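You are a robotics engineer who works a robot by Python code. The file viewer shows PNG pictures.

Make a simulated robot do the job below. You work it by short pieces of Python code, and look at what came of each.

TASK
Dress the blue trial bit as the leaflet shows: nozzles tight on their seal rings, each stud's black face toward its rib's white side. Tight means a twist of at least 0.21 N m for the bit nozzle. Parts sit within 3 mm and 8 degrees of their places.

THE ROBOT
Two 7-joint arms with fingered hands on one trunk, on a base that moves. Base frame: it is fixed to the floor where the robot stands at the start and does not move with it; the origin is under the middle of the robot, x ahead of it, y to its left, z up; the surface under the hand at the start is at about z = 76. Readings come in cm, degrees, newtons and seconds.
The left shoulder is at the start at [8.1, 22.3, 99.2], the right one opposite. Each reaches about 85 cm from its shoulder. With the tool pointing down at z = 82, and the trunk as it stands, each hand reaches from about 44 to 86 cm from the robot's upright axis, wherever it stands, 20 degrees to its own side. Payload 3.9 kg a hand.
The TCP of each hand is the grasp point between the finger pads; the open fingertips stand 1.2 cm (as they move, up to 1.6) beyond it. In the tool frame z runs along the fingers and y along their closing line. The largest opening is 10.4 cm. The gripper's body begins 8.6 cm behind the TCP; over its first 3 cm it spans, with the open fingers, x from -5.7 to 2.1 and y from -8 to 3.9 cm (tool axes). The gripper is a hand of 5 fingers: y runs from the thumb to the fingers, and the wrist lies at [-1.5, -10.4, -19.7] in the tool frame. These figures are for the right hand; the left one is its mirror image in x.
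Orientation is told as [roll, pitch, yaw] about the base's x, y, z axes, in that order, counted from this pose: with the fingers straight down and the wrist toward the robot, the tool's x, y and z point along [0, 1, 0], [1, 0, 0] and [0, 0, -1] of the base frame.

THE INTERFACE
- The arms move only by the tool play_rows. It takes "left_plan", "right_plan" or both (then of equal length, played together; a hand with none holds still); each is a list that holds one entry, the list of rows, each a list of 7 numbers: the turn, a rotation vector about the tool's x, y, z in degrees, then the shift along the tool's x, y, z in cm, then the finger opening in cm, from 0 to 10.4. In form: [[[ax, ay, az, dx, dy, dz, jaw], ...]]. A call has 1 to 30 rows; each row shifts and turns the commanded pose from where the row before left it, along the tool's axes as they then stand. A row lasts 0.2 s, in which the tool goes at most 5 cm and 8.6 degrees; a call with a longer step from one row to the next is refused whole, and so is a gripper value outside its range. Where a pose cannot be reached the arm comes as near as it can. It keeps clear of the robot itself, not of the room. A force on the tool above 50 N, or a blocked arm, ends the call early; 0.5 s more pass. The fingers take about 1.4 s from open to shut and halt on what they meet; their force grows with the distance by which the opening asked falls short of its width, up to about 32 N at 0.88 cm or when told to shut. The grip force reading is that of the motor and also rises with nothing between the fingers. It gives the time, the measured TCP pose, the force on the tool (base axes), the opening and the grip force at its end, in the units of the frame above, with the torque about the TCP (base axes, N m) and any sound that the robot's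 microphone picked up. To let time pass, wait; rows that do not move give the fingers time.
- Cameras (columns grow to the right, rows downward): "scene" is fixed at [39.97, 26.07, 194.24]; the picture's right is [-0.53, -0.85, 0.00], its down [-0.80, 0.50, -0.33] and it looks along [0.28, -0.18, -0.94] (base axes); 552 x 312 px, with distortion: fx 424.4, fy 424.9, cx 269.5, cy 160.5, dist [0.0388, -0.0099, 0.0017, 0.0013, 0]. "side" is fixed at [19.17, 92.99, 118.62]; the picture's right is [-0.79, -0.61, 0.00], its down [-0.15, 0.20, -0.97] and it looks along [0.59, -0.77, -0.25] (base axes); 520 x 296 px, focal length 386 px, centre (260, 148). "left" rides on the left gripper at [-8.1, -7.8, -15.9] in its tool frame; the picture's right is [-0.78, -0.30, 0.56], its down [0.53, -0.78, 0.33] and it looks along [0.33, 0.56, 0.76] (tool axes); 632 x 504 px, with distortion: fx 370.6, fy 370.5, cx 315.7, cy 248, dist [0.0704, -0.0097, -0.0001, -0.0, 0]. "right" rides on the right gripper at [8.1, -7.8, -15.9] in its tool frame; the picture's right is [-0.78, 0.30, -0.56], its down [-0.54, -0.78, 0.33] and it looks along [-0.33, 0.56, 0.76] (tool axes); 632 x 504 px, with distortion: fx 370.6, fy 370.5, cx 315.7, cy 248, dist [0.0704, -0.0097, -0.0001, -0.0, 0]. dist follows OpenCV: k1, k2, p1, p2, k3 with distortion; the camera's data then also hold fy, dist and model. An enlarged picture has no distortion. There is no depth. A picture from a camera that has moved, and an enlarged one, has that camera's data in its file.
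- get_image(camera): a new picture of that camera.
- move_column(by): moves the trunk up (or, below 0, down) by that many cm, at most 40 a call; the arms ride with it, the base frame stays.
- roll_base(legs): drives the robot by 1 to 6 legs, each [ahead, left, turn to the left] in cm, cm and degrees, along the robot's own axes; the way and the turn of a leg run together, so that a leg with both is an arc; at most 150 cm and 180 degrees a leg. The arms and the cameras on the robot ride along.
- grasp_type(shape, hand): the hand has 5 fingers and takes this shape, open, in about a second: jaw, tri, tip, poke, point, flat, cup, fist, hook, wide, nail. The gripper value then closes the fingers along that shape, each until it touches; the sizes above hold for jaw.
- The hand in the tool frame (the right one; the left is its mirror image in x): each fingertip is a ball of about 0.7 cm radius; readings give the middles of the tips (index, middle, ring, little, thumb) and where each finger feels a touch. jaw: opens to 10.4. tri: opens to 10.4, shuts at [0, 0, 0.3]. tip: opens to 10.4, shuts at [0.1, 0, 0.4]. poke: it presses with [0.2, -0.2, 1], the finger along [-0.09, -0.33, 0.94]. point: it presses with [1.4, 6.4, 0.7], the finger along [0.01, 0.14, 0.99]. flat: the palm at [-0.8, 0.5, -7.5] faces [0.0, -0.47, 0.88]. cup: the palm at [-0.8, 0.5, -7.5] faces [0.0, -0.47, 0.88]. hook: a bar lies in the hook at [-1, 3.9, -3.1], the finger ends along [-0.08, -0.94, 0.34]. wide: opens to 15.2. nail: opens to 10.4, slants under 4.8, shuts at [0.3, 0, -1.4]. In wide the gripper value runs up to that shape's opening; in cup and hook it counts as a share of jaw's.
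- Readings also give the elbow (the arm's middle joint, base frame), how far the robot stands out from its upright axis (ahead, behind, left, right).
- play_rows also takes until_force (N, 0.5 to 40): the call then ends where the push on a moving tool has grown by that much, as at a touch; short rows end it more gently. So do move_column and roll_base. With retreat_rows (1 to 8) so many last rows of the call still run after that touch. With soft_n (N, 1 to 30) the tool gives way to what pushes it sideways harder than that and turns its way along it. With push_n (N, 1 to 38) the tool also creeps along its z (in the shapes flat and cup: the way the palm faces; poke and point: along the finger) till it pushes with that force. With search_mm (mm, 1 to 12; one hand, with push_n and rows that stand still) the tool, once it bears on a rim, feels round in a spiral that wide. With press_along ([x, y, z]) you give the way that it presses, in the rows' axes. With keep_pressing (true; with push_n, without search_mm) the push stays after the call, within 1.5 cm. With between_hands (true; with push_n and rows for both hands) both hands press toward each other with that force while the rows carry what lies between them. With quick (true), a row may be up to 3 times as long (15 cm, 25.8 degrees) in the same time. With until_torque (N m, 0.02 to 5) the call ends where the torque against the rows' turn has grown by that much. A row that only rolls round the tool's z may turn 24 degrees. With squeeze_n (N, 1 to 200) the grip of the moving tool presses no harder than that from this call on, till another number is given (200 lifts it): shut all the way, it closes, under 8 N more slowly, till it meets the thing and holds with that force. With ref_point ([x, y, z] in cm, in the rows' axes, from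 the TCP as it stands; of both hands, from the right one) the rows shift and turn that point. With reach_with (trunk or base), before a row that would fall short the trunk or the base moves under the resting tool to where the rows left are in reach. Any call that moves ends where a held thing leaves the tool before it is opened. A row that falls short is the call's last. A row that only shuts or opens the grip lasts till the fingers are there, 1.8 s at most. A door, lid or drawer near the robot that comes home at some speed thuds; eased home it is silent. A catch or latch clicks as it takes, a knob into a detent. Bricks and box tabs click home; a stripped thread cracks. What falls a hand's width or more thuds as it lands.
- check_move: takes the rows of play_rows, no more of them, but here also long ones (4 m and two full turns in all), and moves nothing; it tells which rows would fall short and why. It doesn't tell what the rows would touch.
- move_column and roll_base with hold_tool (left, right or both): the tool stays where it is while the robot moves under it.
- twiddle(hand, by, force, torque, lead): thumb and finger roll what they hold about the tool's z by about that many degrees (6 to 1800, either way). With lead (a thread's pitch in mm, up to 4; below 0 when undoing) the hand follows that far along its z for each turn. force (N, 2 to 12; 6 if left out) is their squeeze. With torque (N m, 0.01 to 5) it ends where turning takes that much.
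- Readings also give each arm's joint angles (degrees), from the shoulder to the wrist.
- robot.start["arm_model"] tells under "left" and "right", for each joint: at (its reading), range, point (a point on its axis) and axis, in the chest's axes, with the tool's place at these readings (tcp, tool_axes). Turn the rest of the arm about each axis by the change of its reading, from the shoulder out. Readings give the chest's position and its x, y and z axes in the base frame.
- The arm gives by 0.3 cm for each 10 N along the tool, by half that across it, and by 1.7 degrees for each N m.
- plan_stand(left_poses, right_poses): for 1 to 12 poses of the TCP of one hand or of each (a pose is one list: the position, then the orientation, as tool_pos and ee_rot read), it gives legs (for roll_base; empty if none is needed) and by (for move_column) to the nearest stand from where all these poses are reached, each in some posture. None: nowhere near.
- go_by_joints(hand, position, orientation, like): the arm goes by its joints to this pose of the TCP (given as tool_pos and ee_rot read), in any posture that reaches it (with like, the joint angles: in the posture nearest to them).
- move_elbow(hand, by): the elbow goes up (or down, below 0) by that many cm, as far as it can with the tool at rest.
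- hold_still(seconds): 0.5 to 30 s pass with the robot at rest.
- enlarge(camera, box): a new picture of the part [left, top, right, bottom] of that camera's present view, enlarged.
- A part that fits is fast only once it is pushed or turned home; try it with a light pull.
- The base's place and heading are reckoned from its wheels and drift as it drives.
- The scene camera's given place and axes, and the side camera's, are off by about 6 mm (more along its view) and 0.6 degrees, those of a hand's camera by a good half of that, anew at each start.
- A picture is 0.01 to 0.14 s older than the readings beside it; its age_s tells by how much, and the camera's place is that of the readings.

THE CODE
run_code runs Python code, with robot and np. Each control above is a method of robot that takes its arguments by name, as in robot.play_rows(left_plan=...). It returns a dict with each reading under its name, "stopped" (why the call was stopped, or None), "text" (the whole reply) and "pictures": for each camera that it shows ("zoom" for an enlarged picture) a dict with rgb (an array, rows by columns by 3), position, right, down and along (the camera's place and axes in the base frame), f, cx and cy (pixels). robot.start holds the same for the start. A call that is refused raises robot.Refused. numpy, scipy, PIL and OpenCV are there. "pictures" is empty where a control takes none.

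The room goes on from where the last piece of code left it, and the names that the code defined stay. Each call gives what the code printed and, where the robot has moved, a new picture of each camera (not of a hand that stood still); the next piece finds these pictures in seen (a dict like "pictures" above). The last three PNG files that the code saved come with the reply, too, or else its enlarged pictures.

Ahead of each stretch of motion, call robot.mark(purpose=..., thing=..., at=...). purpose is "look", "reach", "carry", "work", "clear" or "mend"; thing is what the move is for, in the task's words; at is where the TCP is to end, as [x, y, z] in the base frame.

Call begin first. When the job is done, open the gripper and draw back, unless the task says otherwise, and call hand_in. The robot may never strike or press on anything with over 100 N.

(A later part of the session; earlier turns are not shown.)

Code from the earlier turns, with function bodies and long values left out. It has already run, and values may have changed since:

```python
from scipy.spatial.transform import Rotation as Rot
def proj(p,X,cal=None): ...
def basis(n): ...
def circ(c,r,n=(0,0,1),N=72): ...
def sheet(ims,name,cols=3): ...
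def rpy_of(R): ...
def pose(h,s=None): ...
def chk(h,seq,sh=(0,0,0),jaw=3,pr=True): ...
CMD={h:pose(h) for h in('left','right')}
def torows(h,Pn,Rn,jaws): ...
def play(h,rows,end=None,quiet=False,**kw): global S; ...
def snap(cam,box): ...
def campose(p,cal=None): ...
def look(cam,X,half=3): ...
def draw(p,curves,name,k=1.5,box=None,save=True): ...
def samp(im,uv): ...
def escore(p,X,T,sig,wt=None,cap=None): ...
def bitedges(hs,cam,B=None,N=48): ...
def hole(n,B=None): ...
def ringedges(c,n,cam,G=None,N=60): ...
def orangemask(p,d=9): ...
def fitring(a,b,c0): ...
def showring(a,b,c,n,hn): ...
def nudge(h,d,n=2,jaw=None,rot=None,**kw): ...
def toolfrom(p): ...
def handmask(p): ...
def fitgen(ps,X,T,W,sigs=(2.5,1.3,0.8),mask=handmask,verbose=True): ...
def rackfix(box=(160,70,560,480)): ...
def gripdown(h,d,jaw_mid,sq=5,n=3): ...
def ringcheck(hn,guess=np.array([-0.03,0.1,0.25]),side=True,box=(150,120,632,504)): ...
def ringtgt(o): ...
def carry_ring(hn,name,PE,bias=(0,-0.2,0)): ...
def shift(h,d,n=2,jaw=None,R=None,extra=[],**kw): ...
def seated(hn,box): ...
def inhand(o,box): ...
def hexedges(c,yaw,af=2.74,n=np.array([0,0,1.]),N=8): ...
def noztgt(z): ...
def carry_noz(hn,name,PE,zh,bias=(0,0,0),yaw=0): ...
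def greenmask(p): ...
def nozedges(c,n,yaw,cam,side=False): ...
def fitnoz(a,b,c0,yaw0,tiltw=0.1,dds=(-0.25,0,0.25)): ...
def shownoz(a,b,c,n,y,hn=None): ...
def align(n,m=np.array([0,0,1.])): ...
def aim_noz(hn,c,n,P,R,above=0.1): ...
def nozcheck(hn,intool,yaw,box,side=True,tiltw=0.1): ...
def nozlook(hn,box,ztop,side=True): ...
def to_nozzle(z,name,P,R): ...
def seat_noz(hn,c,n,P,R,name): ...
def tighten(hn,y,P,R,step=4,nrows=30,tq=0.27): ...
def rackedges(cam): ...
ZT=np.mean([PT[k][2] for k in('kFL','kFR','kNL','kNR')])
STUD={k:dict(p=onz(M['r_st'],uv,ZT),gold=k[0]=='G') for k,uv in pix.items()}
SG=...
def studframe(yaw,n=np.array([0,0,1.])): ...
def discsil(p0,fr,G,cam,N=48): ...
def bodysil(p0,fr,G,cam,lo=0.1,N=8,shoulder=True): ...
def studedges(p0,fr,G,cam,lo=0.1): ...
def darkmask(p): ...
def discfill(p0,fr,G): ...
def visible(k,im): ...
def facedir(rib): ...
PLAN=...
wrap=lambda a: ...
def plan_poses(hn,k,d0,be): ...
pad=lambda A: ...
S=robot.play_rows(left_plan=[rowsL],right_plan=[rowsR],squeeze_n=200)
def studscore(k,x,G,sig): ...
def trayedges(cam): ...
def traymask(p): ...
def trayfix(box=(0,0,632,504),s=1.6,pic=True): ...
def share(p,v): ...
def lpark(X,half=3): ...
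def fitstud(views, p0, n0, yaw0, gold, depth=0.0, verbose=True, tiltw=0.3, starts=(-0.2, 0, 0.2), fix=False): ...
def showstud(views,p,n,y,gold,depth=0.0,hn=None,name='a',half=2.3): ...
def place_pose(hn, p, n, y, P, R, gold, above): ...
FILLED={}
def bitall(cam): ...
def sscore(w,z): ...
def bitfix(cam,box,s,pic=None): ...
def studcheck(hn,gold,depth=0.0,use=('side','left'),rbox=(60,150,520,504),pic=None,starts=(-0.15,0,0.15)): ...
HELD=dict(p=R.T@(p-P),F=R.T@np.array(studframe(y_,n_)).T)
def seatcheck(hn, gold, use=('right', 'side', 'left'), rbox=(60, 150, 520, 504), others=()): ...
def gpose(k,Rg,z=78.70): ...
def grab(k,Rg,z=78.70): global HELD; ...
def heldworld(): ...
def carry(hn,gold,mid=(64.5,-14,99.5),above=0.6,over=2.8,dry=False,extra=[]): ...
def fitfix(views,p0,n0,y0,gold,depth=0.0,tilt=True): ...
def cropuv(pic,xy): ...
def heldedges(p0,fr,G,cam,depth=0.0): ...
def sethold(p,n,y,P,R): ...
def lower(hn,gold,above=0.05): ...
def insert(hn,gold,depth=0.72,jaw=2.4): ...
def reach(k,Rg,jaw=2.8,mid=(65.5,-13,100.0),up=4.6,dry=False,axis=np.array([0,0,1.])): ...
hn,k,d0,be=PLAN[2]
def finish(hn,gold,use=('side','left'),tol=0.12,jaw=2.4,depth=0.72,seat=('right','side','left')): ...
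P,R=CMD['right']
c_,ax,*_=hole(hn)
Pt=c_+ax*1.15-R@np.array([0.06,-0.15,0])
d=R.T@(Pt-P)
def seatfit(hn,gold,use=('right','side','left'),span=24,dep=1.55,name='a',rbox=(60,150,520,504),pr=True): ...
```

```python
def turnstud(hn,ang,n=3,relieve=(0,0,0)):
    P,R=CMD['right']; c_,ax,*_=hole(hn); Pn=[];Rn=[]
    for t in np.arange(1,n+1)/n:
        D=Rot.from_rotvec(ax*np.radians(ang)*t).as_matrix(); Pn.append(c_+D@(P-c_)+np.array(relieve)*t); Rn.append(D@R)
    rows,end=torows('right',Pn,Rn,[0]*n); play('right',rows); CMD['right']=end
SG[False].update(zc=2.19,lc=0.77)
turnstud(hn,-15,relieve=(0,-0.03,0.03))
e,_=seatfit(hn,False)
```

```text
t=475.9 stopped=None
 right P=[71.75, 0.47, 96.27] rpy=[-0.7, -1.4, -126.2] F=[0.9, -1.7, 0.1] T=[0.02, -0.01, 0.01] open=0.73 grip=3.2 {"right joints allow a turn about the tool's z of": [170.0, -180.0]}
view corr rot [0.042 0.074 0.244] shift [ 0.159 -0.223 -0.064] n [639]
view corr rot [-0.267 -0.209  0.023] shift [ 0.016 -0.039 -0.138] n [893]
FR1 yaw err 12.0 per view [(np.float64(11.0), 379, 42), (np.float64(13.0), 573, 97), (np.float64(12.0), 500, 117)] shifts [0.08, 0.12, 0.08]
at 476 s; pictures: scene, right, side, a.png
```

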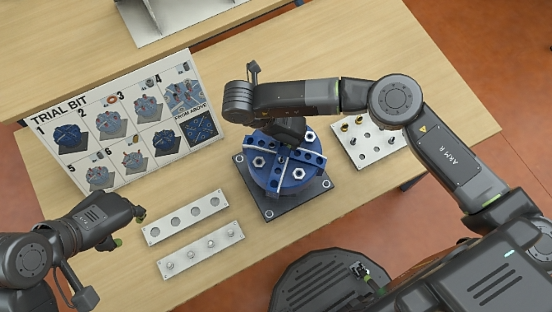

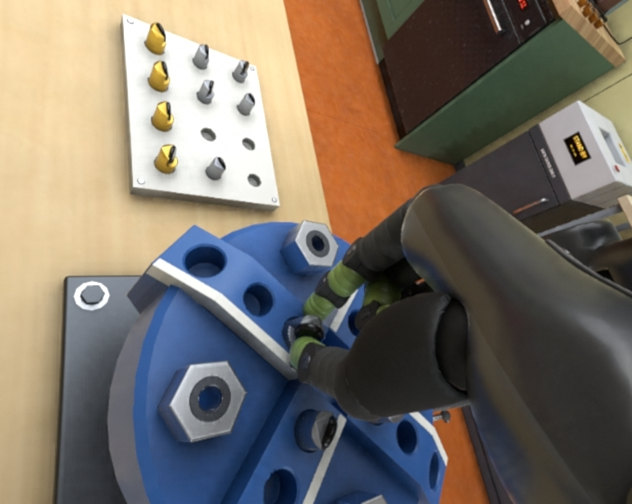

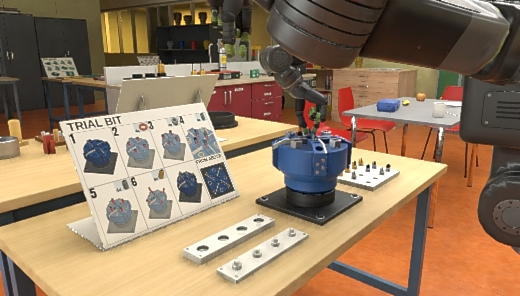

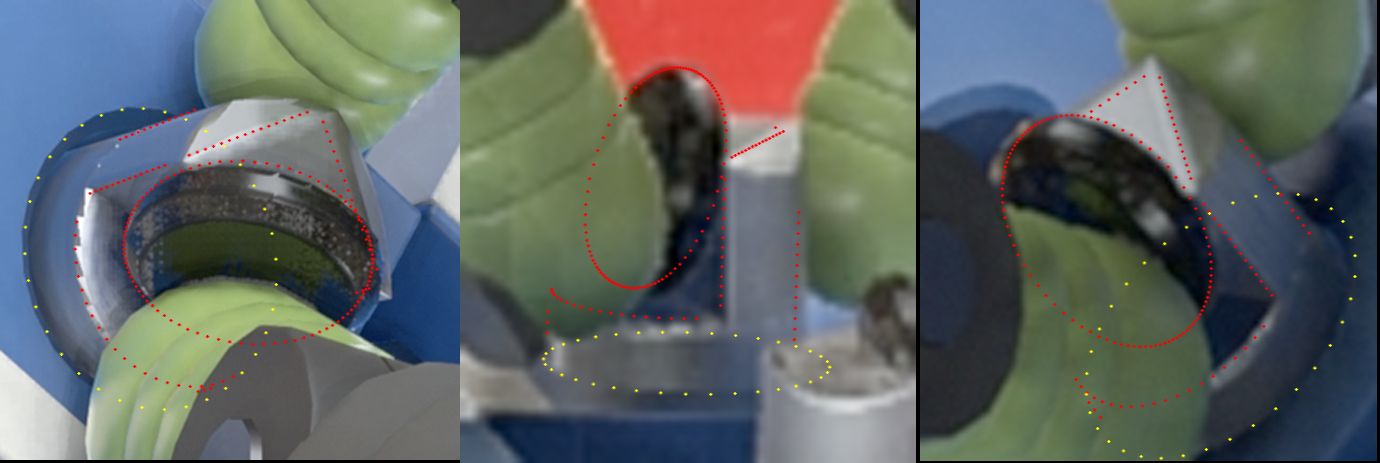

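```python
def turnstud(hn,ang,n=3,relieve=(0,0,0),**kw):
    P,R=CMD['right']; c_,ax,*_=hole(hn); Pn=[];Rn=[]
    for t in np.arange(1,n+1)/n:
        D=Rot.from_rotvec(ax*np.radians(ang)*t).as_matrix(); Pn.append(c_+D@(P-c_)+np.array(relieve)*min(1,t*n)); Rn.append(D@R)
    rows,end=torows('right',Pn,Rn,[0]*n); play('right',rows+[[0,0,0,0,0,0,0]]*2,**kw); CMD['right']=end
print(CMD['right'][1].T@(hole(hn)[0]-CMD['right'][0]))
chk('right',[(pose('right')[0],-140)])
turnstud(hn,-11,relieve=(0.04,-0.08,0.03),squeeze_n=6)
e,_=seatfit(hn,False)
```

```text
[-0.005 -0.19   1.149]
   every row is in reach
t=476.9 stopped=None
 right P=[71.88, 0.43, 96.31] rpy=[-0.7, -1.7, -137.2] F=[-0.8, -0.3, 2.4] T=[0.05, 0.01, -0.01] open=0.48 grip=6.3 {"right joints allow a turn about the tool's z of": [160.0, -190.0]}
view corr rot [0.058 0.066 0.009] shift [ 0.302 -0.262  0.094] n [640]
view corr rot [-0.084 -0.039  0.013] shift [ 0.047 -0.044  0.013] n [913]
FR1 yaw err 1.0 per view [(np.float64(1.0), 372, 42), (np.float64(1.0), 549, 83), (np.float64(3.0), 500, 136)] shifts [0.09, 0.09, 0.07]
at 477 s; pictures: scene, right, side, a.png
```

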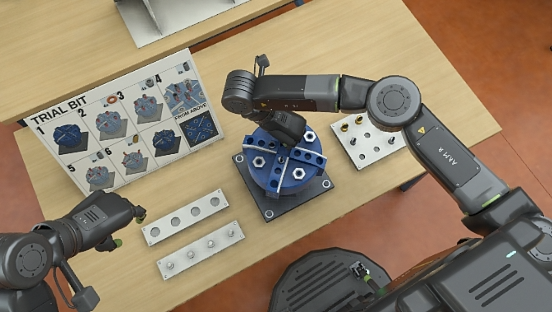

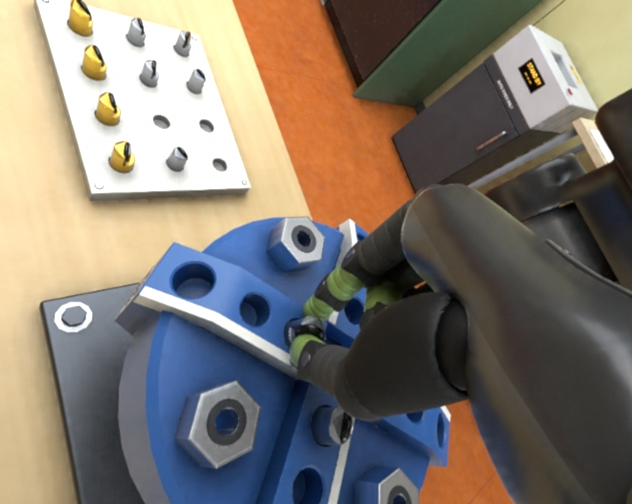

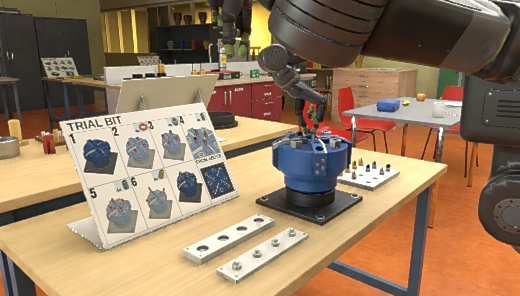

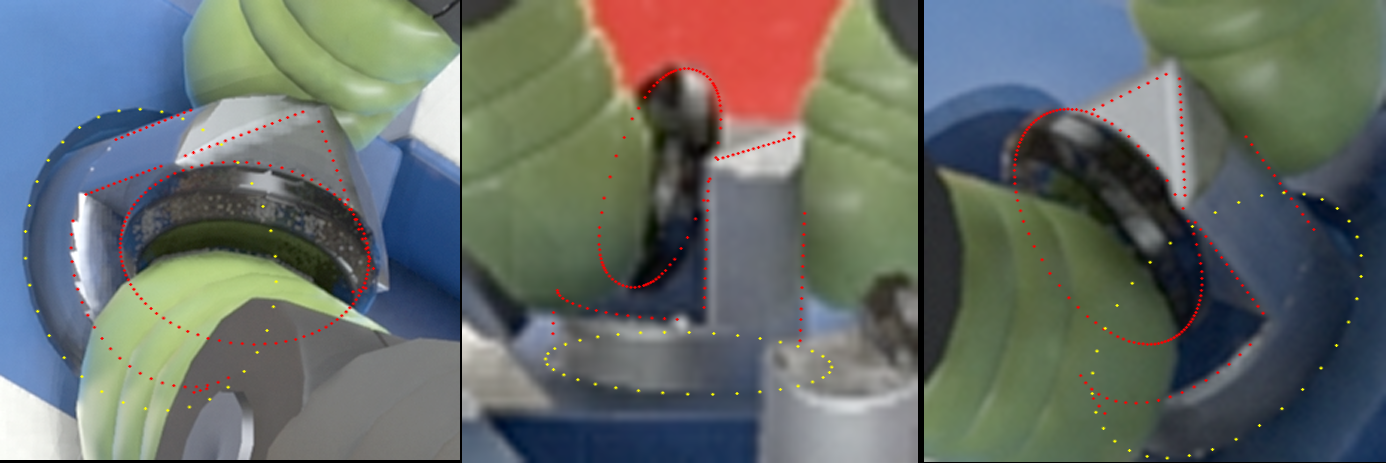

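```python
robot.mark(purpose='clear',thing='grey stud',at=[float(x) for x in CMD['right'][0]+[0,0,4.5]])
play('right',[[0,0,0,0,0,0,j] for j in(0.8,1.15,1.5,2.4)])
e,_=seatfit(hn,False)
```

```text
t=478.8 stopped=None
 right P=[71.83, 0.41, 96.28] rpy=[-0.7, -1.7, -137.2] F=[-0.4, -1.2, -0.3] T=[0.01, -0.01, 0.02] open=2.2 grip=0.1 {"right joints allow a turn about the tool's z of": [160.0, -190.0]}
view corr rot [ 0.095 -0.117 -0.019] shift [ 0.297 -0.265  0.089] n [602]
view corr rot [-0.123 -0.107 -0.006] shift [ 0.052 -0.045 -0.041] n [930]
FR1 yaw err 1.0 per view [(np.float64(0.0), 430, 83), (np.float64(1.0), 604, 90), (np.float64(1.0), 471, 110)] shifts [0.03, 0.04, 0.03]
at 479 s; pictures: scene, right, side, a.png
```

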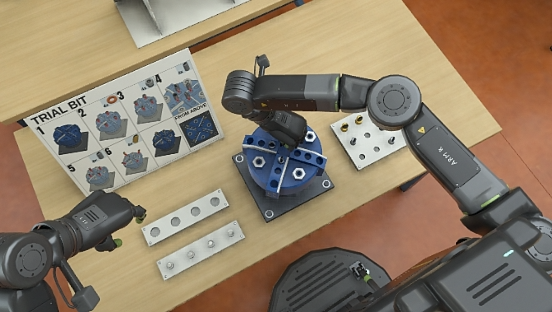

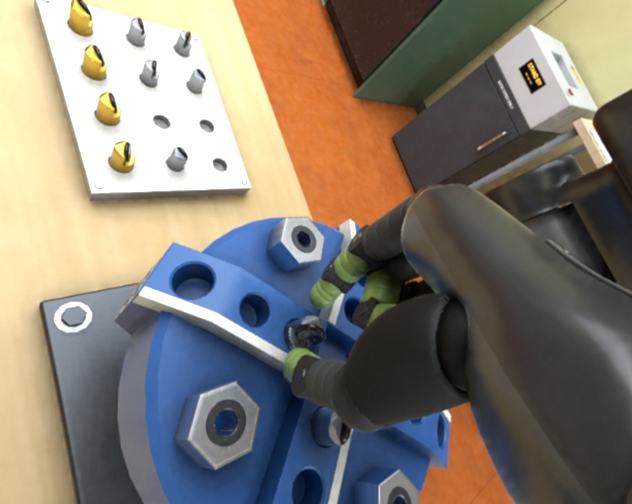

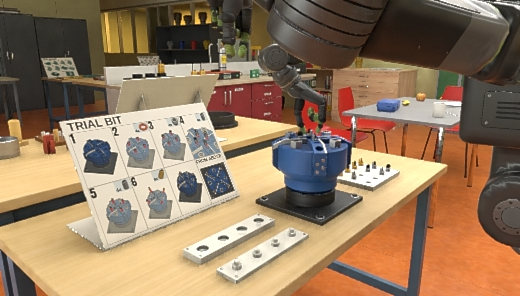

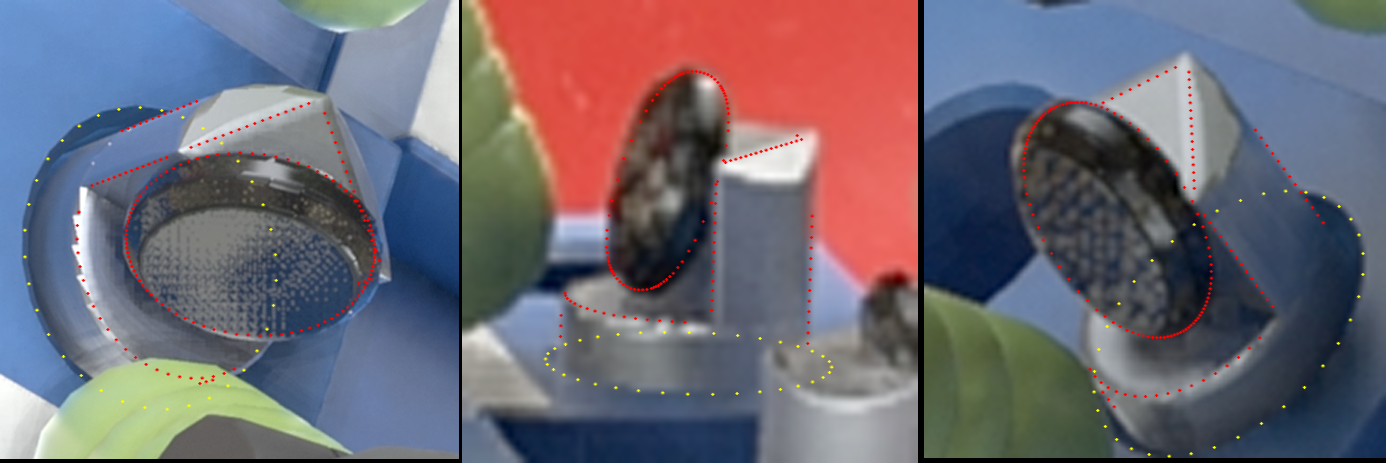

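```python
P,R=CMD['right']
pic=snap('side',[255,30,355,160])
cur=[]
for yy in range(-20,9,2):
    cur.append((np.array([P+R@[0,yy,z] for z in np.arange(-28,2,0.25 if yy%10==0 else 2)]),(255,255,0) if yy%10==0 else (0,255,255)))
for zz in (0,-10,-20): cur.append((np.array([P+R@[0,y_,zz] for y_ in np.arange(-20,8,0.25)]),(255,255,0)))
draw(pic,cur,'a',3)
print([ (R.T@(np.array(f)-pose('right')[0])).round(1) for f in S['right_fingertips']] if not isinstance(S['right_fingertips'],dict) else S['right_fingertips'])
print(S['right_elbow'],S['right_joint angles'])
```

```text
[array([-49. ,  49.2,  97.7]), array([-47.9,  51.2, 102.9]), array([-48.5,  52.8, 103.8]), array([-49.4,  53.5, 104.5]), array([-46.1,  51.8,  97.8])]
[58.68, -13.38, 121.7] [97.6, -3.4, -111.2, 50.8, -65.0, 115.4, 8.9]
at 479 s; pictures: a.png
```

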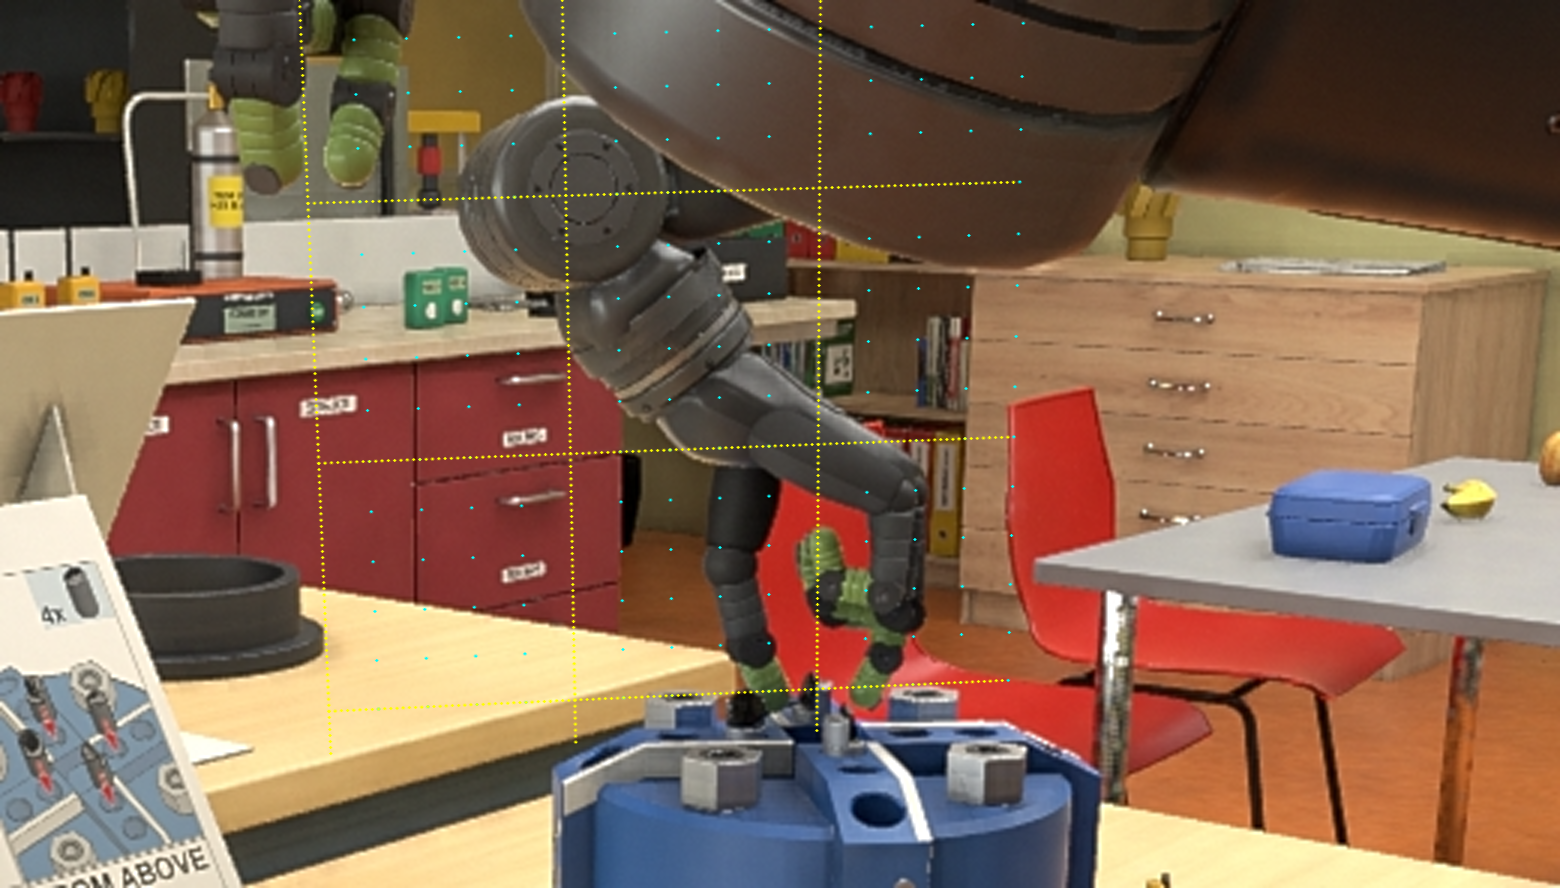

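```python
PLAN[3]=('NR1','M3',0,-50); PLAN[5]=('NL2','M0',180,15); PLAN[7]=('NR2','N2',0,-30)
hn,k,d0,be=PLAN[3]; yg,yp,Rg,Rp=plan_poses(hn,k,d0,be); print(hn,k,yg,yp)
reach(k,Rg,mid=(67,-18,100),dry=True)
Pg=gpose(k,Rg)
o=chk('right',[((67,-18,100),-135),(Pg+[0,0,9],yg),(Pg,yg),(Pg+[0,0,5],yg),((64.5,-16,99.5),-60),(hole(hn)[0]+[0,0,5],yp),(hole(hn)[0]+[0,0,1.1],yp)]); print(o['text'][:600])
```

```text
NR1 M3 -133.69055523303803 1.6410036062609379
16 rows; every row is in reach
   every row is in reach
every row is in reach
right fingertips at the last pose, as now bent (base frame): [[69.3, 0.5, 95.7], [67.1, -0.4, 101.0], [66.7, -2.1, 101.8], [66.8, -3.3, 102.4], [65.4, 0.4, 95.8]]
at 479 s; pictures: scene, side
```

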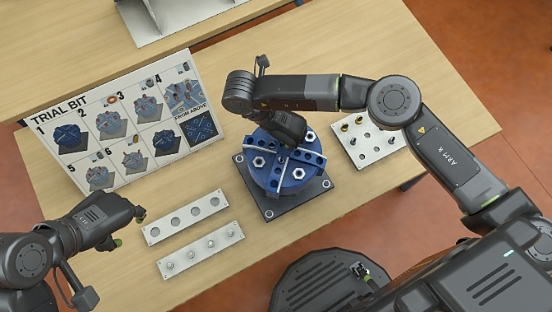

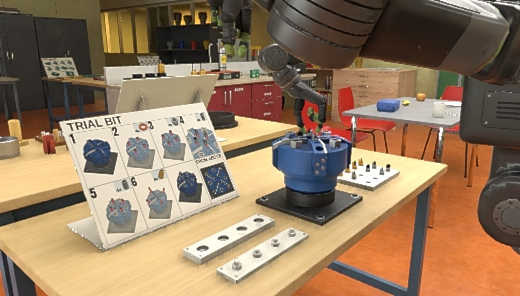

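```python
for be_ in(-40,-30,-20):
    yg,yp,Rg,Rp=plan_poses(hn,k,0,be_); Pg=gpose(k,Rg); print(be_,yg,yp)
    o=chk('right',[((67,-18,100),-140),(Pg+[0,0,9],yg),(Pg,yg),(Pg+[0,0,5],yg),((64.5,-16,99.5),-80),(hole(hn)[0]+[0,0,5],yp),(hole(hn)[0]+[0,0,1.1],yp)])
for be_ in(-30,-20,-10,0):
    yg,yp,Rg,Rp=plan_poses('NR2','N2',0,be_); Pg=gpose('N2',Rg); print(be_,yg,yp)
    o=chk('right',[((67,-18,100),-140),(Pg+[0,0,9],yg),(Pg,yg),(Pg+[0,0,5],yg),((64.5,-16,99.5),-80),(hole('NR2')[0]+[0,0,5],yp),(hole('NR2')[0]+[0,0,1.1],yp)])
```

```text
-40 -143.69055523303803 -8.358996393739062
   every row is in reach
-30 -153.69055523303803 -18.358996393739062
   every row is in reach
-20 -163.69055523303803 -28.358996393739062
   every row is in reach
-30 -131.88234308047106 -18.358996393739062
   every row is in reach
-20 -141.88234308047106 -28.358996393739062
   every row is in reach
-10 -151.88234308047106 -38.35899639373906
   every row is in reach
0 -161.88234308047106 -48.35899639373906
   every row is in reach
at 479 s; pictures: scene, side
```

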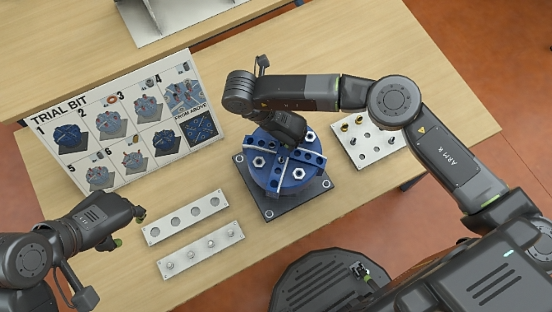

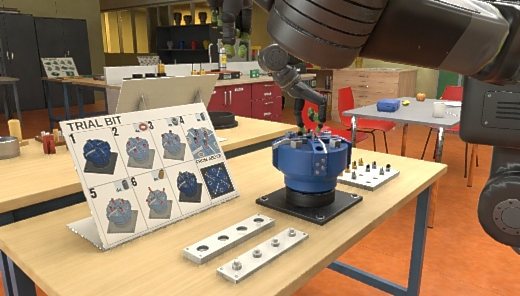

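```python
PLAN[3]=('NR1','M3',0,-20); PLAN[7]=('NR2','N2',0,-5)
hn,k,d0,be=PLAN[3]; yg,yp,Rg,Rp=plan_poses(hn,k,d0,be); print(hn,k,yg,yp)
reach(k,Rg,mid=(67.5,-18,100),dry=True)
if reach(k,Rg,mid=(67.5,-18,100)): grab(k,Rg,78.73)
print(S['right_joint angles'])
```

```text
NR1 M3 -163.69055523303803 -28.358996393739062
16 rows; every row is in reach
t=483.2 stopped=None
 right P=[65.65, -34.54, 82.03] rpy=[-0.4, -0.3, -163.6] F=[-0.1, -0.5, 0.9] T=[-0.02, -0.04, 0.01] open=2.51 grip=0.1 {"right joints allow a turn about the tool's z of": [160.0, -170.0]}
  err [-0.14   0.318  0.13 ] [0.299 0.4   0.09 ]
view corr rot [ 0.178 -0.052  0.093] shift [ 0.259 -0.266 -0.06 ] n [306]
tool [ 65.837 -34.953  81.836] [  -0.264   -0.346 -163.534]
to correct [-0.047  0.095  0.064]
t=485.3 stopped=stopped in row 4 (right hand): the force on the tool changed by as much as was asked; the commanded pose now lies on the row's line, as far along as the tool got
 right P=[65.43, -34.32, 78.89] rpy=[0.1, -0.1, -163.5] F=[-0.1, -0.2, 0.3] T=[0.01, -0.02, 0.01] open=2.58 grip=0.0 {"right joints allow a turn about the tool's z of": [160.0, -180.0], 'stopped in row 4 (right hand)': "the force on the tool changed by as much as was asked; the commanded pose now lies on the row's line, as far along as the tool got"}
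  err [-0.36   0.538  0.16 ] [-0.124  0.068  0.191]
t=486.6 stopped=None
 right P=[65.48, -34.3, 78.89] rpy=[0.1, -0.2, -163.5] F=[-0.6, -0.2, 0.5] T=[-0.01, 0.04, 0.01] open=0.87 grip=8.1 {"right joints allow a turn about the tool's z of": [160.0, -180.0]}
held [-0.07  -0.06   1.097]
[87.4, 41.6, -125.8, 67.9, -72.9, 90.3, 5.3]
at 487 s; pictures: scene, right, side, c.png
```

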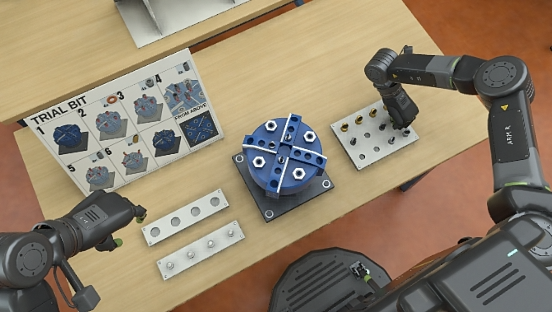

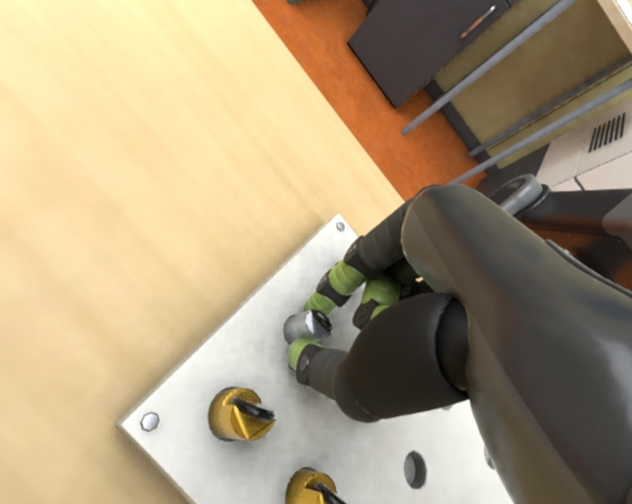

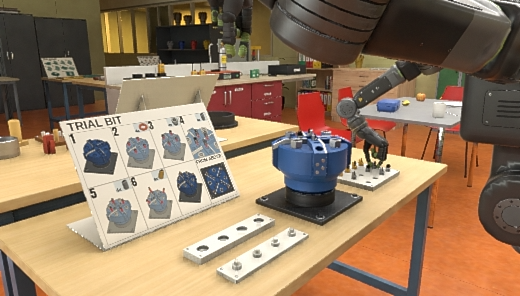

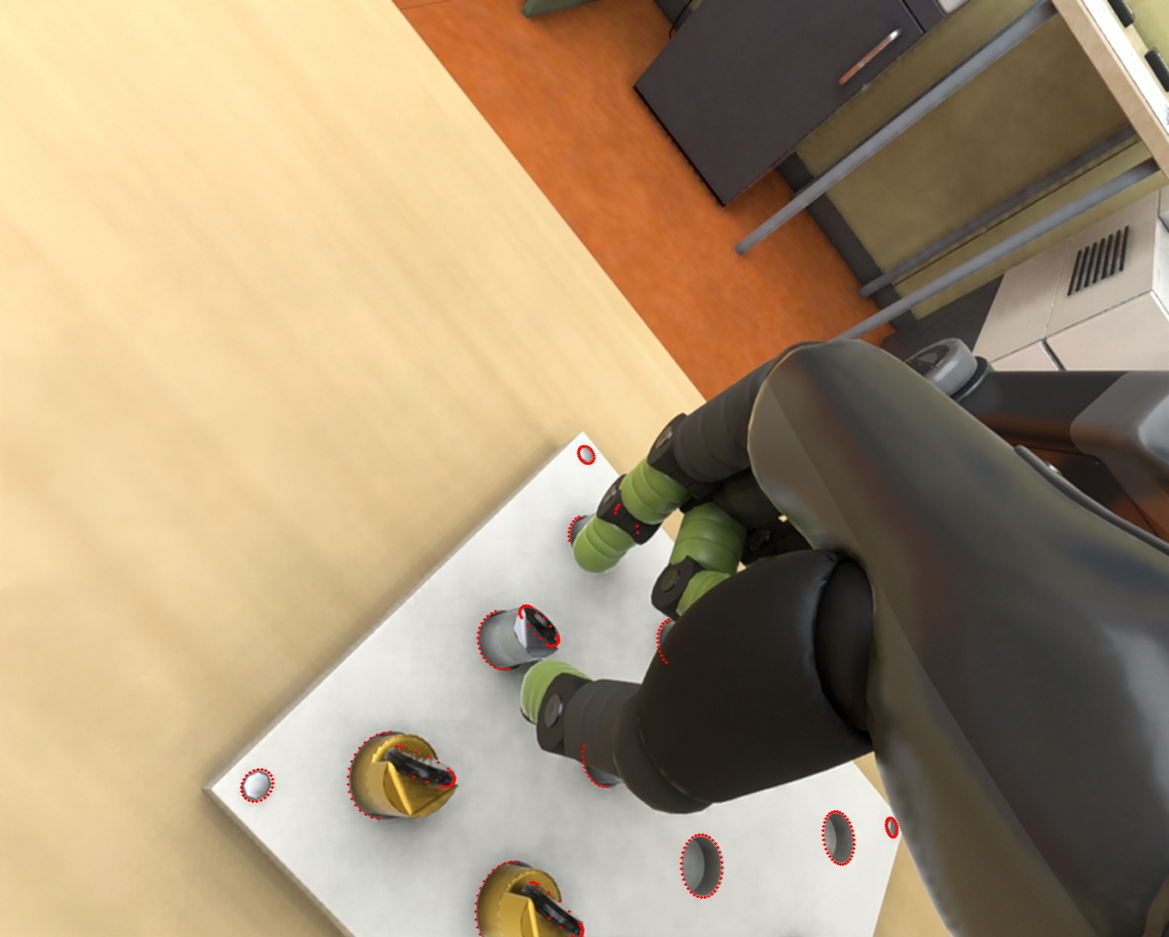

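```python
P,R,v=trayfix(pic=False)
p0=np.r_[STUD[k]['p'][:2],ZT]; print('in tool',R.T@(p0-P))
ims=[]
for pic in (share(look('right',p0+[0,0,1],2.6),v),look('side',p0+[0,0,1]),look('scene',p0+[0,0,1])):
    cam=campose(pic)[1]; X,T,W=heldedges(p0,studframe(STUD[k]['yaw']),SG[False],cam,0.8); u=proj(pic,p0+[0,0,1.2]); h=(2.5 if len(ims)==0 else 6)*pic['f']/np.linalg.norm(cam-p0)
    ims.append(draw(pic,[(X[W>0][::2],(255,0,0))],'x',280/h,box=[u[0]-h,u[1]-h,u[0]+h,u[1]+h],save=False))
sheet(ims,'a',3); print(S['right_fingertips'],S['text'][-400:])
```

```text
view corr rot [ 0.01  -0.021 -0.024] shift [ 0.308 -0.231  0.019] n [229]
tool [ 65.643 -34.727  78.689] [   0.242   -0.233 -163.538]
in tool [ 0.063 -0.108  1.056]
[[0.06, 1.09, 0.4], [-0.94, -0.33, -5.0], [-2.52, -0.73, -5.79], [-3.64, -0.81, -6.49], [0.03, -1.46, 0.29]] les: [87.4, 41.6, -125.8, 67.9, -72.9, 90.3, 5.3]
right_elbow: [51.63, -37.82, 115.98]
right joints allow a turn about the tool's z of: [160.0, -180.0]
trunk travel left (down, up): [-30.8, 8.3]
robot x, y, heading: [24.34, 5.12, 0.1]
stands out: [56.8, 36.2, 59.4, 50.4]
chest position: [22.31, 5.19, 119.33]
chest axes: [[0.9996, 0.0023, -0.0277], [-0.0023, 1.0, -0.0005], [0.0277, 0.0006, 0.9996]]
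at 487 s; pictures: a.png
```

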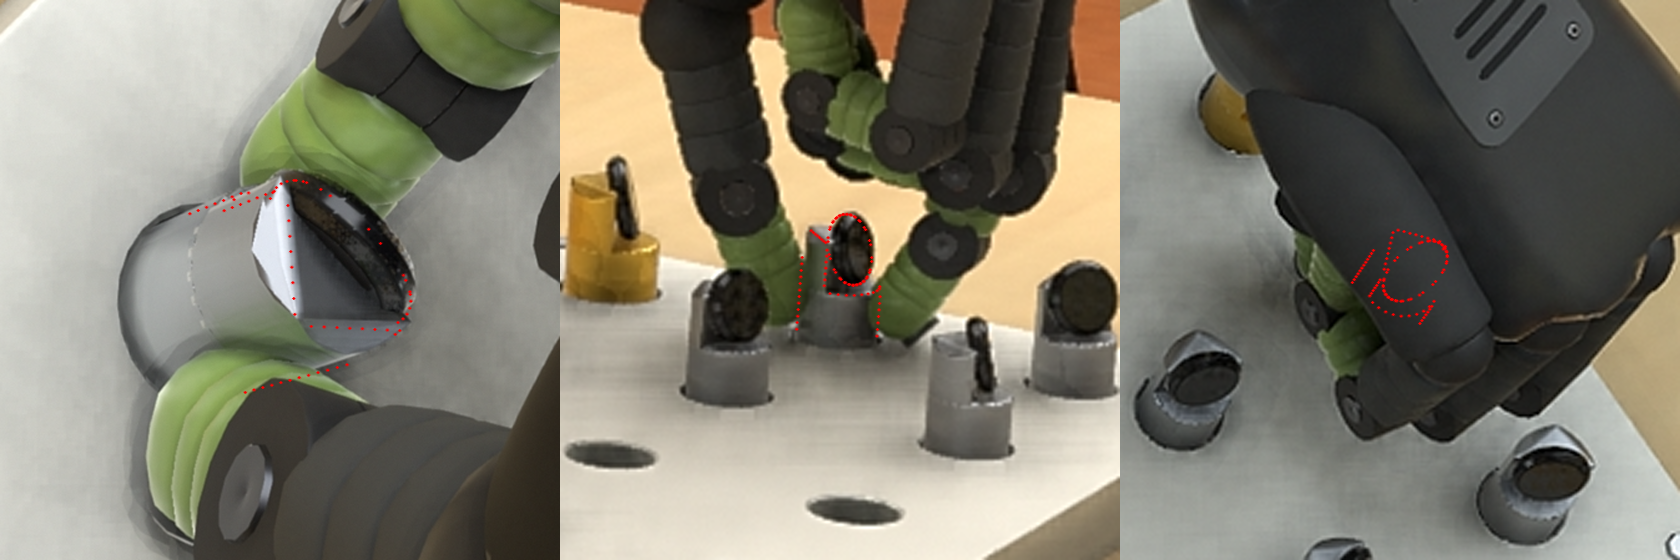

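```python
HELD['p']=R.T@(p0-P); HELD['p'][:2]=[0.05,-0.07]; HELD['F']=R.T@np.array(studframe(STUD[k]['yaw'])).T
carry(hn,False,mid=(65.5,-16,99.5),dry=True)
carry(hn,False,mid=(65.5,-16,99.5))
p,n,y,P,R=studcheck(hn,False,starts=(-0.1,0.1))
```

```text
25 rows; every row is in reach
t=492.2 stopped=None
 right P=[67.54, 0.74, 97.89] rpy=[0.9, -0.4, -28.4] F=[-0.5, 0.7, -1.4] T=[-0.01, 0.0, 0.01] open=0.95 grip=8.4 {"right joints allow a turn about the tool's z of": [270.0, -80.0]}
  err [0.023 0.39  0.435] [ 0.5   -0.459 -0.19 ]
view corr rot [0.02  0.005 0.131] shift [ 0.189 -0.052  0.019] n [952]
view corr rot [-0.099 -0.084  0.022] shift [ 0.048 -0.033 -0.005] n [955]
   [67.491  0.966 96.758] [ 0.032 -0.017  0.999] -51.1 -1241.9
   [67.491  0.967 96.755] [ 0.032 -0.018  0.999] -51.3 -1237.2
tool [67.535  0.702 97.734] [  1.084  -0.374 -28.4  ] | tip lateral [-0.019  0.55   0.   ] height 0.96 tilt [ 0.988  1.852 -0.   ] yaw err -2.8 | in tool [ 0.193 -0.17   0.979] [ 0.019  0.043 -0.999]
at 492 s; pictures: scene, right, side, a.png
```

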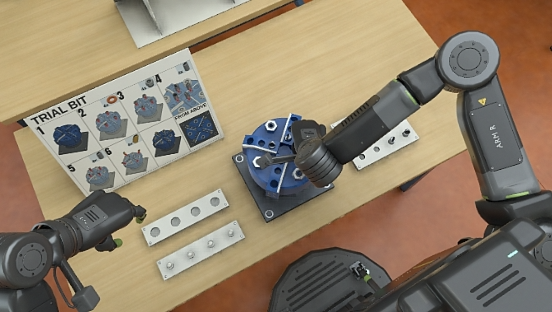

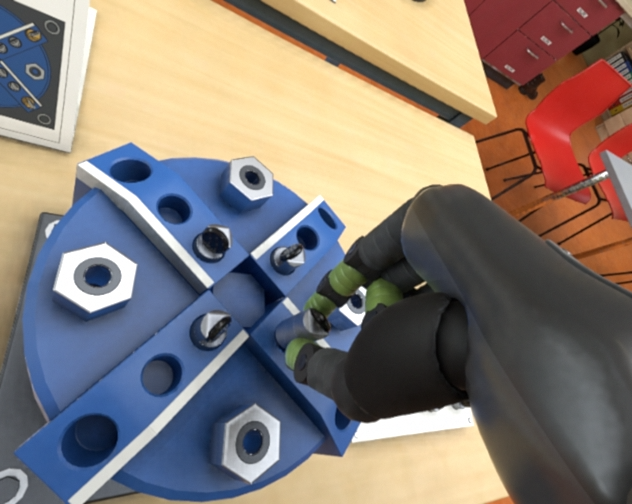

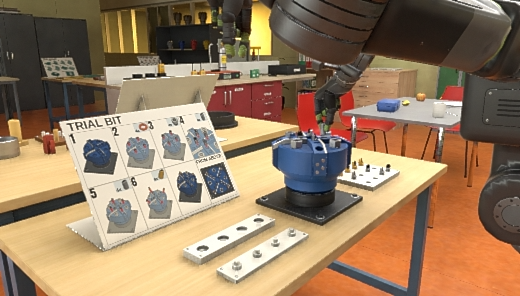

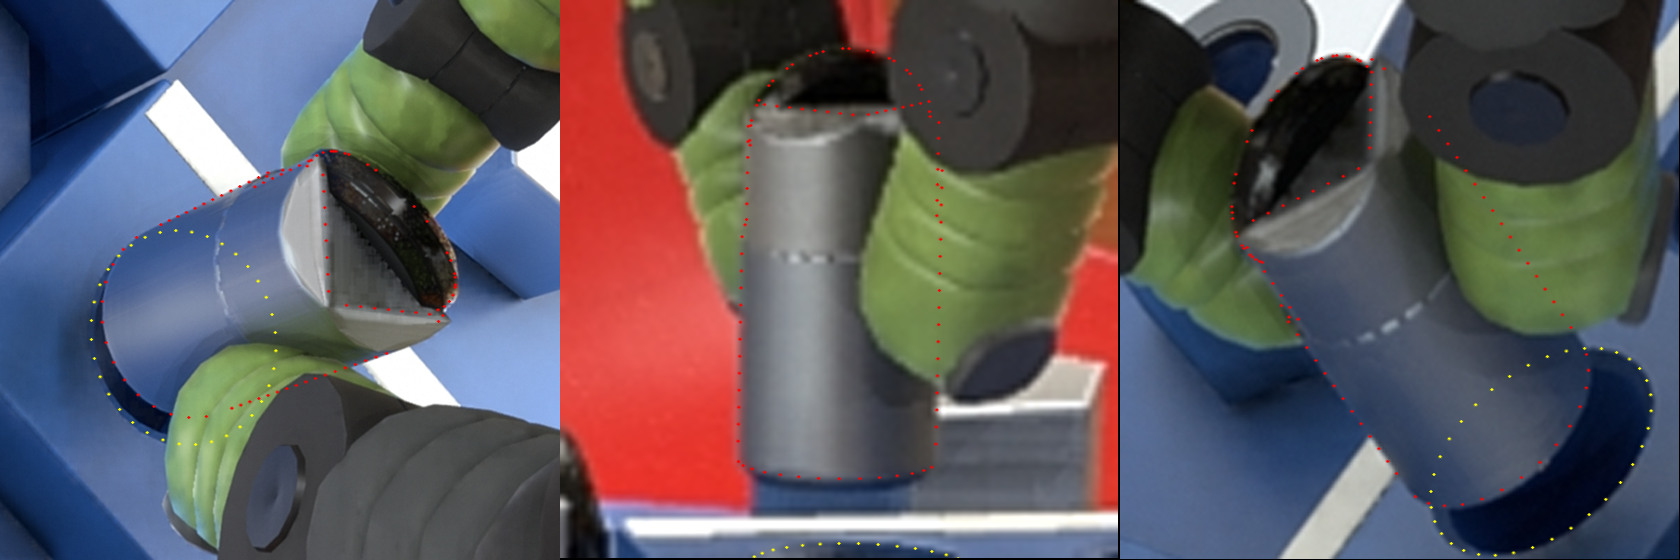

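```python
def insert(hn,gold,depth=None,jaw=2.3):
    p,n,y,P,R=heldworld(); c_,ax,*_=hole(hn)
    if depth is None: depth=HELD['p'][2]-SG[gold]['lo']-1.06-0.08
    tip=p+n*SG[gold]['lo']-c_; lat=tip-ax*(tip@ax); dz=tip@ax+depth; nm=('gold' if gold else 'grey')+' stud'
    robot.mark(purpose='carry',thing=nm,at=[float(x) for x in P-lat-ax*dz])
    rows=[[0,0,0,*map(float,R.T@(-lat-ax*dz*0.1)),0]]+[[0,0,0,*map(float,R.T@(-ax*dz*0.3)),0]]*3+[[0]*7]*3
    play('right',rows,until_force=5); CMD['right']=(P-lat-ax*dz,R); F=np.array(S['right_force']); Fl=F-ax*(F@ax)
    if S['stopped'] or abs(F@ax)>3: print('check!'); return False
    robot.mark(purpose='clear',thing=nm,at=[float(x) for x in CMD['right'][0]+ax*4.5])
    o=S['right_opening']; rows=[[0,0,0,*map(float,R.T@Fl*0.03),0]] if np.linalg.norm(Fl)>1.0 else []
    play('right',rows+[[0,0,0,0,0,0,float(j)] for j in(o+0.35,o+0.7,jaw)]); return True
def finish(hn,gold,use=('side','left'),tol=0.17,jaw=2.3,depth=None,seat=('right','side','left')):
    lower(hn,gold)
    p,n,y,P,R=studcheck(hn,gold,starts=(-0.1,0.1),use=use); sethold(p,n,y,P,R)
    c_,ax,*_=hole(hn); tip=p+n*SG[gold]['lo']-c_; lat=np.linalg.norm(tip-ax*(tip@ax))
    f=studframe(y,n)[0]; fd=np.radians(facedir(hn[:2])); ft=np.array([np.cos(fd),np.sin(fd),0]); ye=np.degrees(np.arctan2(np.cross(ft,f)@ax,ft@f))
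    if lat>tol or abs(ye)>3 or np.degrees(np.linalg.norm(np.cross(ax,n)))>3 or S['stopped']: print('not inserted'); return False
    if insert(hn,gold,depth,jaw): seatfit(hn,gold,use=seat,name='b'); return True
sethold(p,n,y,P,R); finish(hn,False)
```

```text
t=493.3 stopped=None
 right P=[67.48, 0.27, 96.88] rpy=[0.5, -2.6, -25.9] F=[1.2, 0.0, -0.7] T=[-0.02, 0.01, -0.01] open=0.94 grip=7.8 {"right joints allow a turn about the tool's z of": [270.0, -80.0]}
  err [-0.028  0.087  0.049] [-0.591  0.144 -0.271]
view corr rot [0.032 0.005 0.018] shift [ 0.002  0.077 -0.078] n [919]
view corr rot [-0.122  0.    -0.033] shift [ 0.113 -0.049 -0.047] n [950]
   [67.569  0.574 95.895] [0.015 0.013 1.   ] -48.6 -1157.3
   [67.574  0.568 95.886] [0.013 0.013 1.   ] -48.9 -1146.8
tool [67.595  0.336 96.881] [  0.633  -2.521 -25.907] | tip lateral [0.073 0.134 0.   ] height 0.1 tilt [-0.769  0.844  0.   ] yaw err -0.3 | in tool [ 0.192 -0.17   0.982] [ 0.03   0.051 -0.998]
t=495.4 stopped=None
 right P=[67.39, -0.01, 96.45] rpy=[0.6, -2.6, -25.9] F=[-0.4, 2.1, -0.7] T=[0.02, -0.02, 0.02] open=0.79 grip=8.1 {"right joints allow a turn about the tool's z of": [260.0, -80.0]}
t=497.6 stopped=None
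 right P=[67.22, -0.0, 96.15] rpy=[0.5, -2.6, -25.9] F=[0.0, -0.5, -0.2] T=[0.01, -0.01, 0.04] open=1.96 grip=0.1 {"right joints allow a turn about the tool's z of": [260.0, -80.0]}
view corr rot [0.026 0.069 0.108] shift [ 0.122  0.009 -0.02 ] n [824]
view corr rot [-0.062 -0.034  0.034] shift [ 0.042 -0.03   0.048] n [893]
NR1 yaw err 0.0 per view [(np.float64(0.0), 539, 112), (np.float64(0.0), 652, 24), (np.float64(1.0), 424, 41)] shifts [0.08, 0.09, 0.06]
at 498 s; pictures: scene, right, side, a.png, b.png
```

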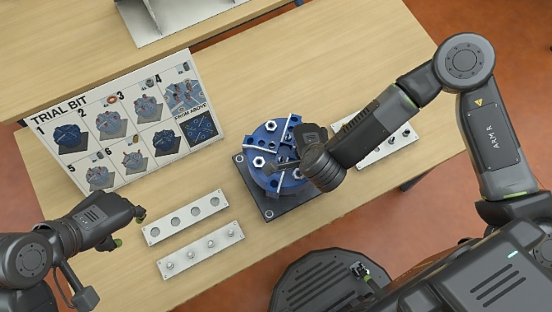

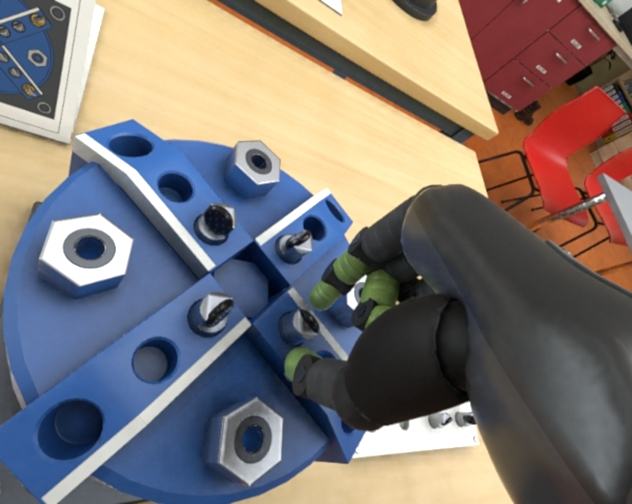

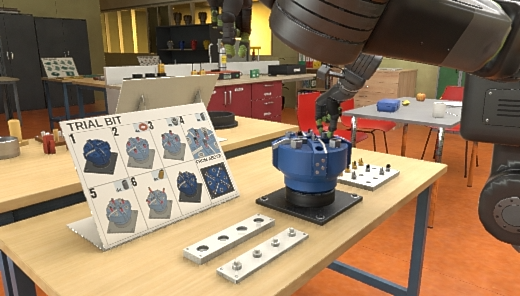

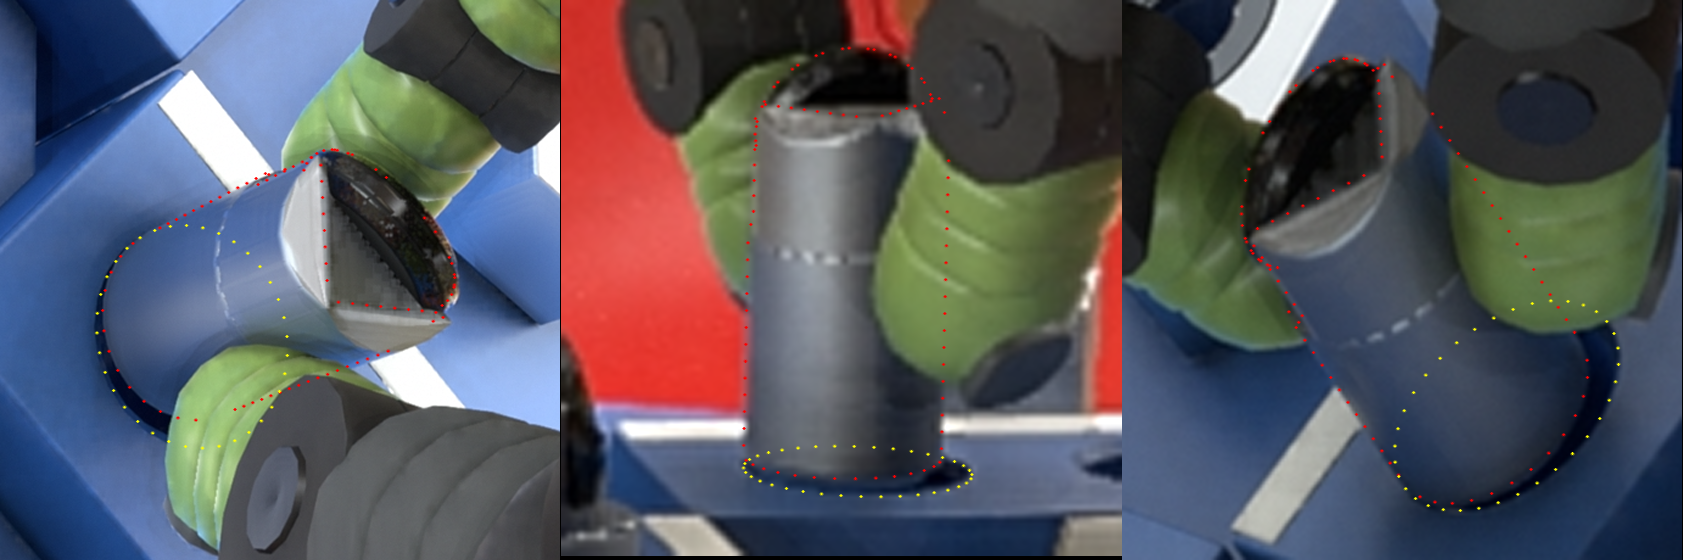

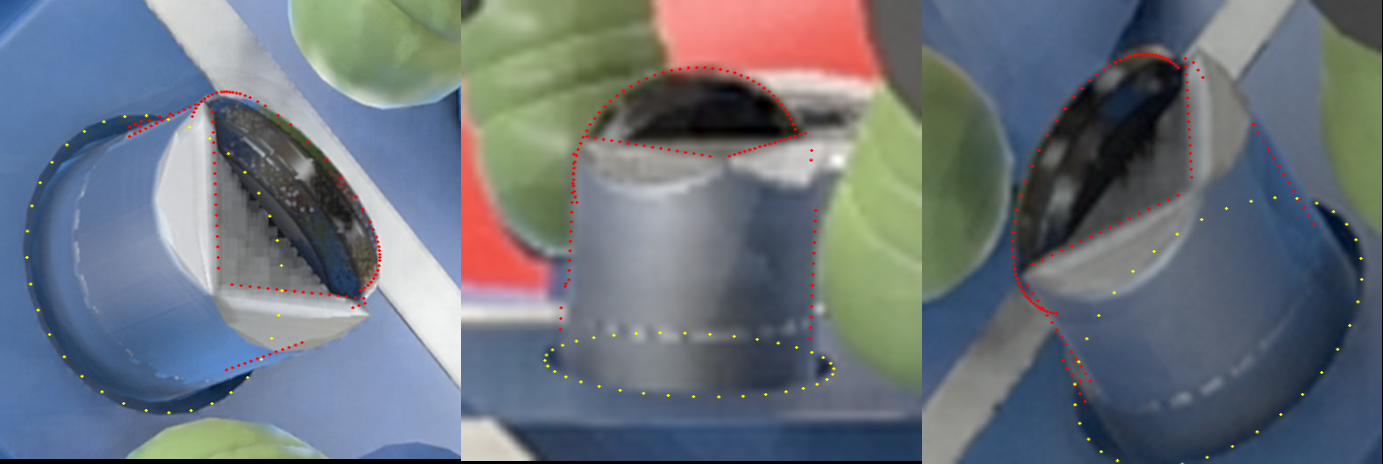

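```python
PLAN[4]=('FL2','M2',180,0)
hn,k,d0,be=PLAN[4]; yg,yp,Rg,Rp=plan_poses(hn,k,d0,be); print(hn,k,yg,yp)
chk('right',[(hole(hn)[0]+[0,0,5],yp),(hole(hn)[0]+[0,0,1.1],yp)])
reach(k,Rg,mid=(66.5,-15,100),dry=True)
if reach(k,Rg,mid=(66.5,-15,100)): grab(k,Rg,78.78)
```

```text
FL2 M2 -23.335915264132296 -48.35899639373906
   every row is in reach
14 rows; every row is in reach
t=501.6 stopped=None
 right P=[66.3, -29.67, 81.9] rpy=[0.2, -0.1, -23.1] F=[0.1, 0.1, 0.4] T=[0.02, -0.02, 0.01] open=2.38 grip=0.0 {"right joints allow a turn about the tool's z of": [300.0, -50.0]}
  err [ 0.207 -0.006  0.   ] [ 0.144 -0.171  0.236]
view corr rot [0.008 0.041 0.064] shift [ 0.179 -0.141 -0.075] n [580]
tool [ 66.308 -29.712  81.757] [  0.367  -0.14  -22.985]
to correct [-0.215  0.048  0.143]
t=503.2 stopped=None
 right P=[65.99, -29.75, 78.94] rpy=[-0.5, 0.0, -23.6] F=[-0.4, 0.0, 0.6] T=[0.01, 0.01, 0.0] open=2.38 grip=0.0 {"right joints allow a turn about the tool's z of": [290.0, -50.0]}
  err [-0.103 -0.086  0.16 ] [-0.459  0.199 -0.264]
t=504.7 stopped=None
 right P=[65.97, -29.77, 78.91] rpy=[-0.5, 0.0, -23.7] F=[0.0, 0.1, -0.9] T=[-0.01, 0.02, -0.04] open=0.89 grip=7.5 {"right joints allow a turn about the tool's z of": [290.0, -50.0]}
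held [-0.07  -0.06   1.147]
at 505 s; pictures: scene, right, side, c.png
```

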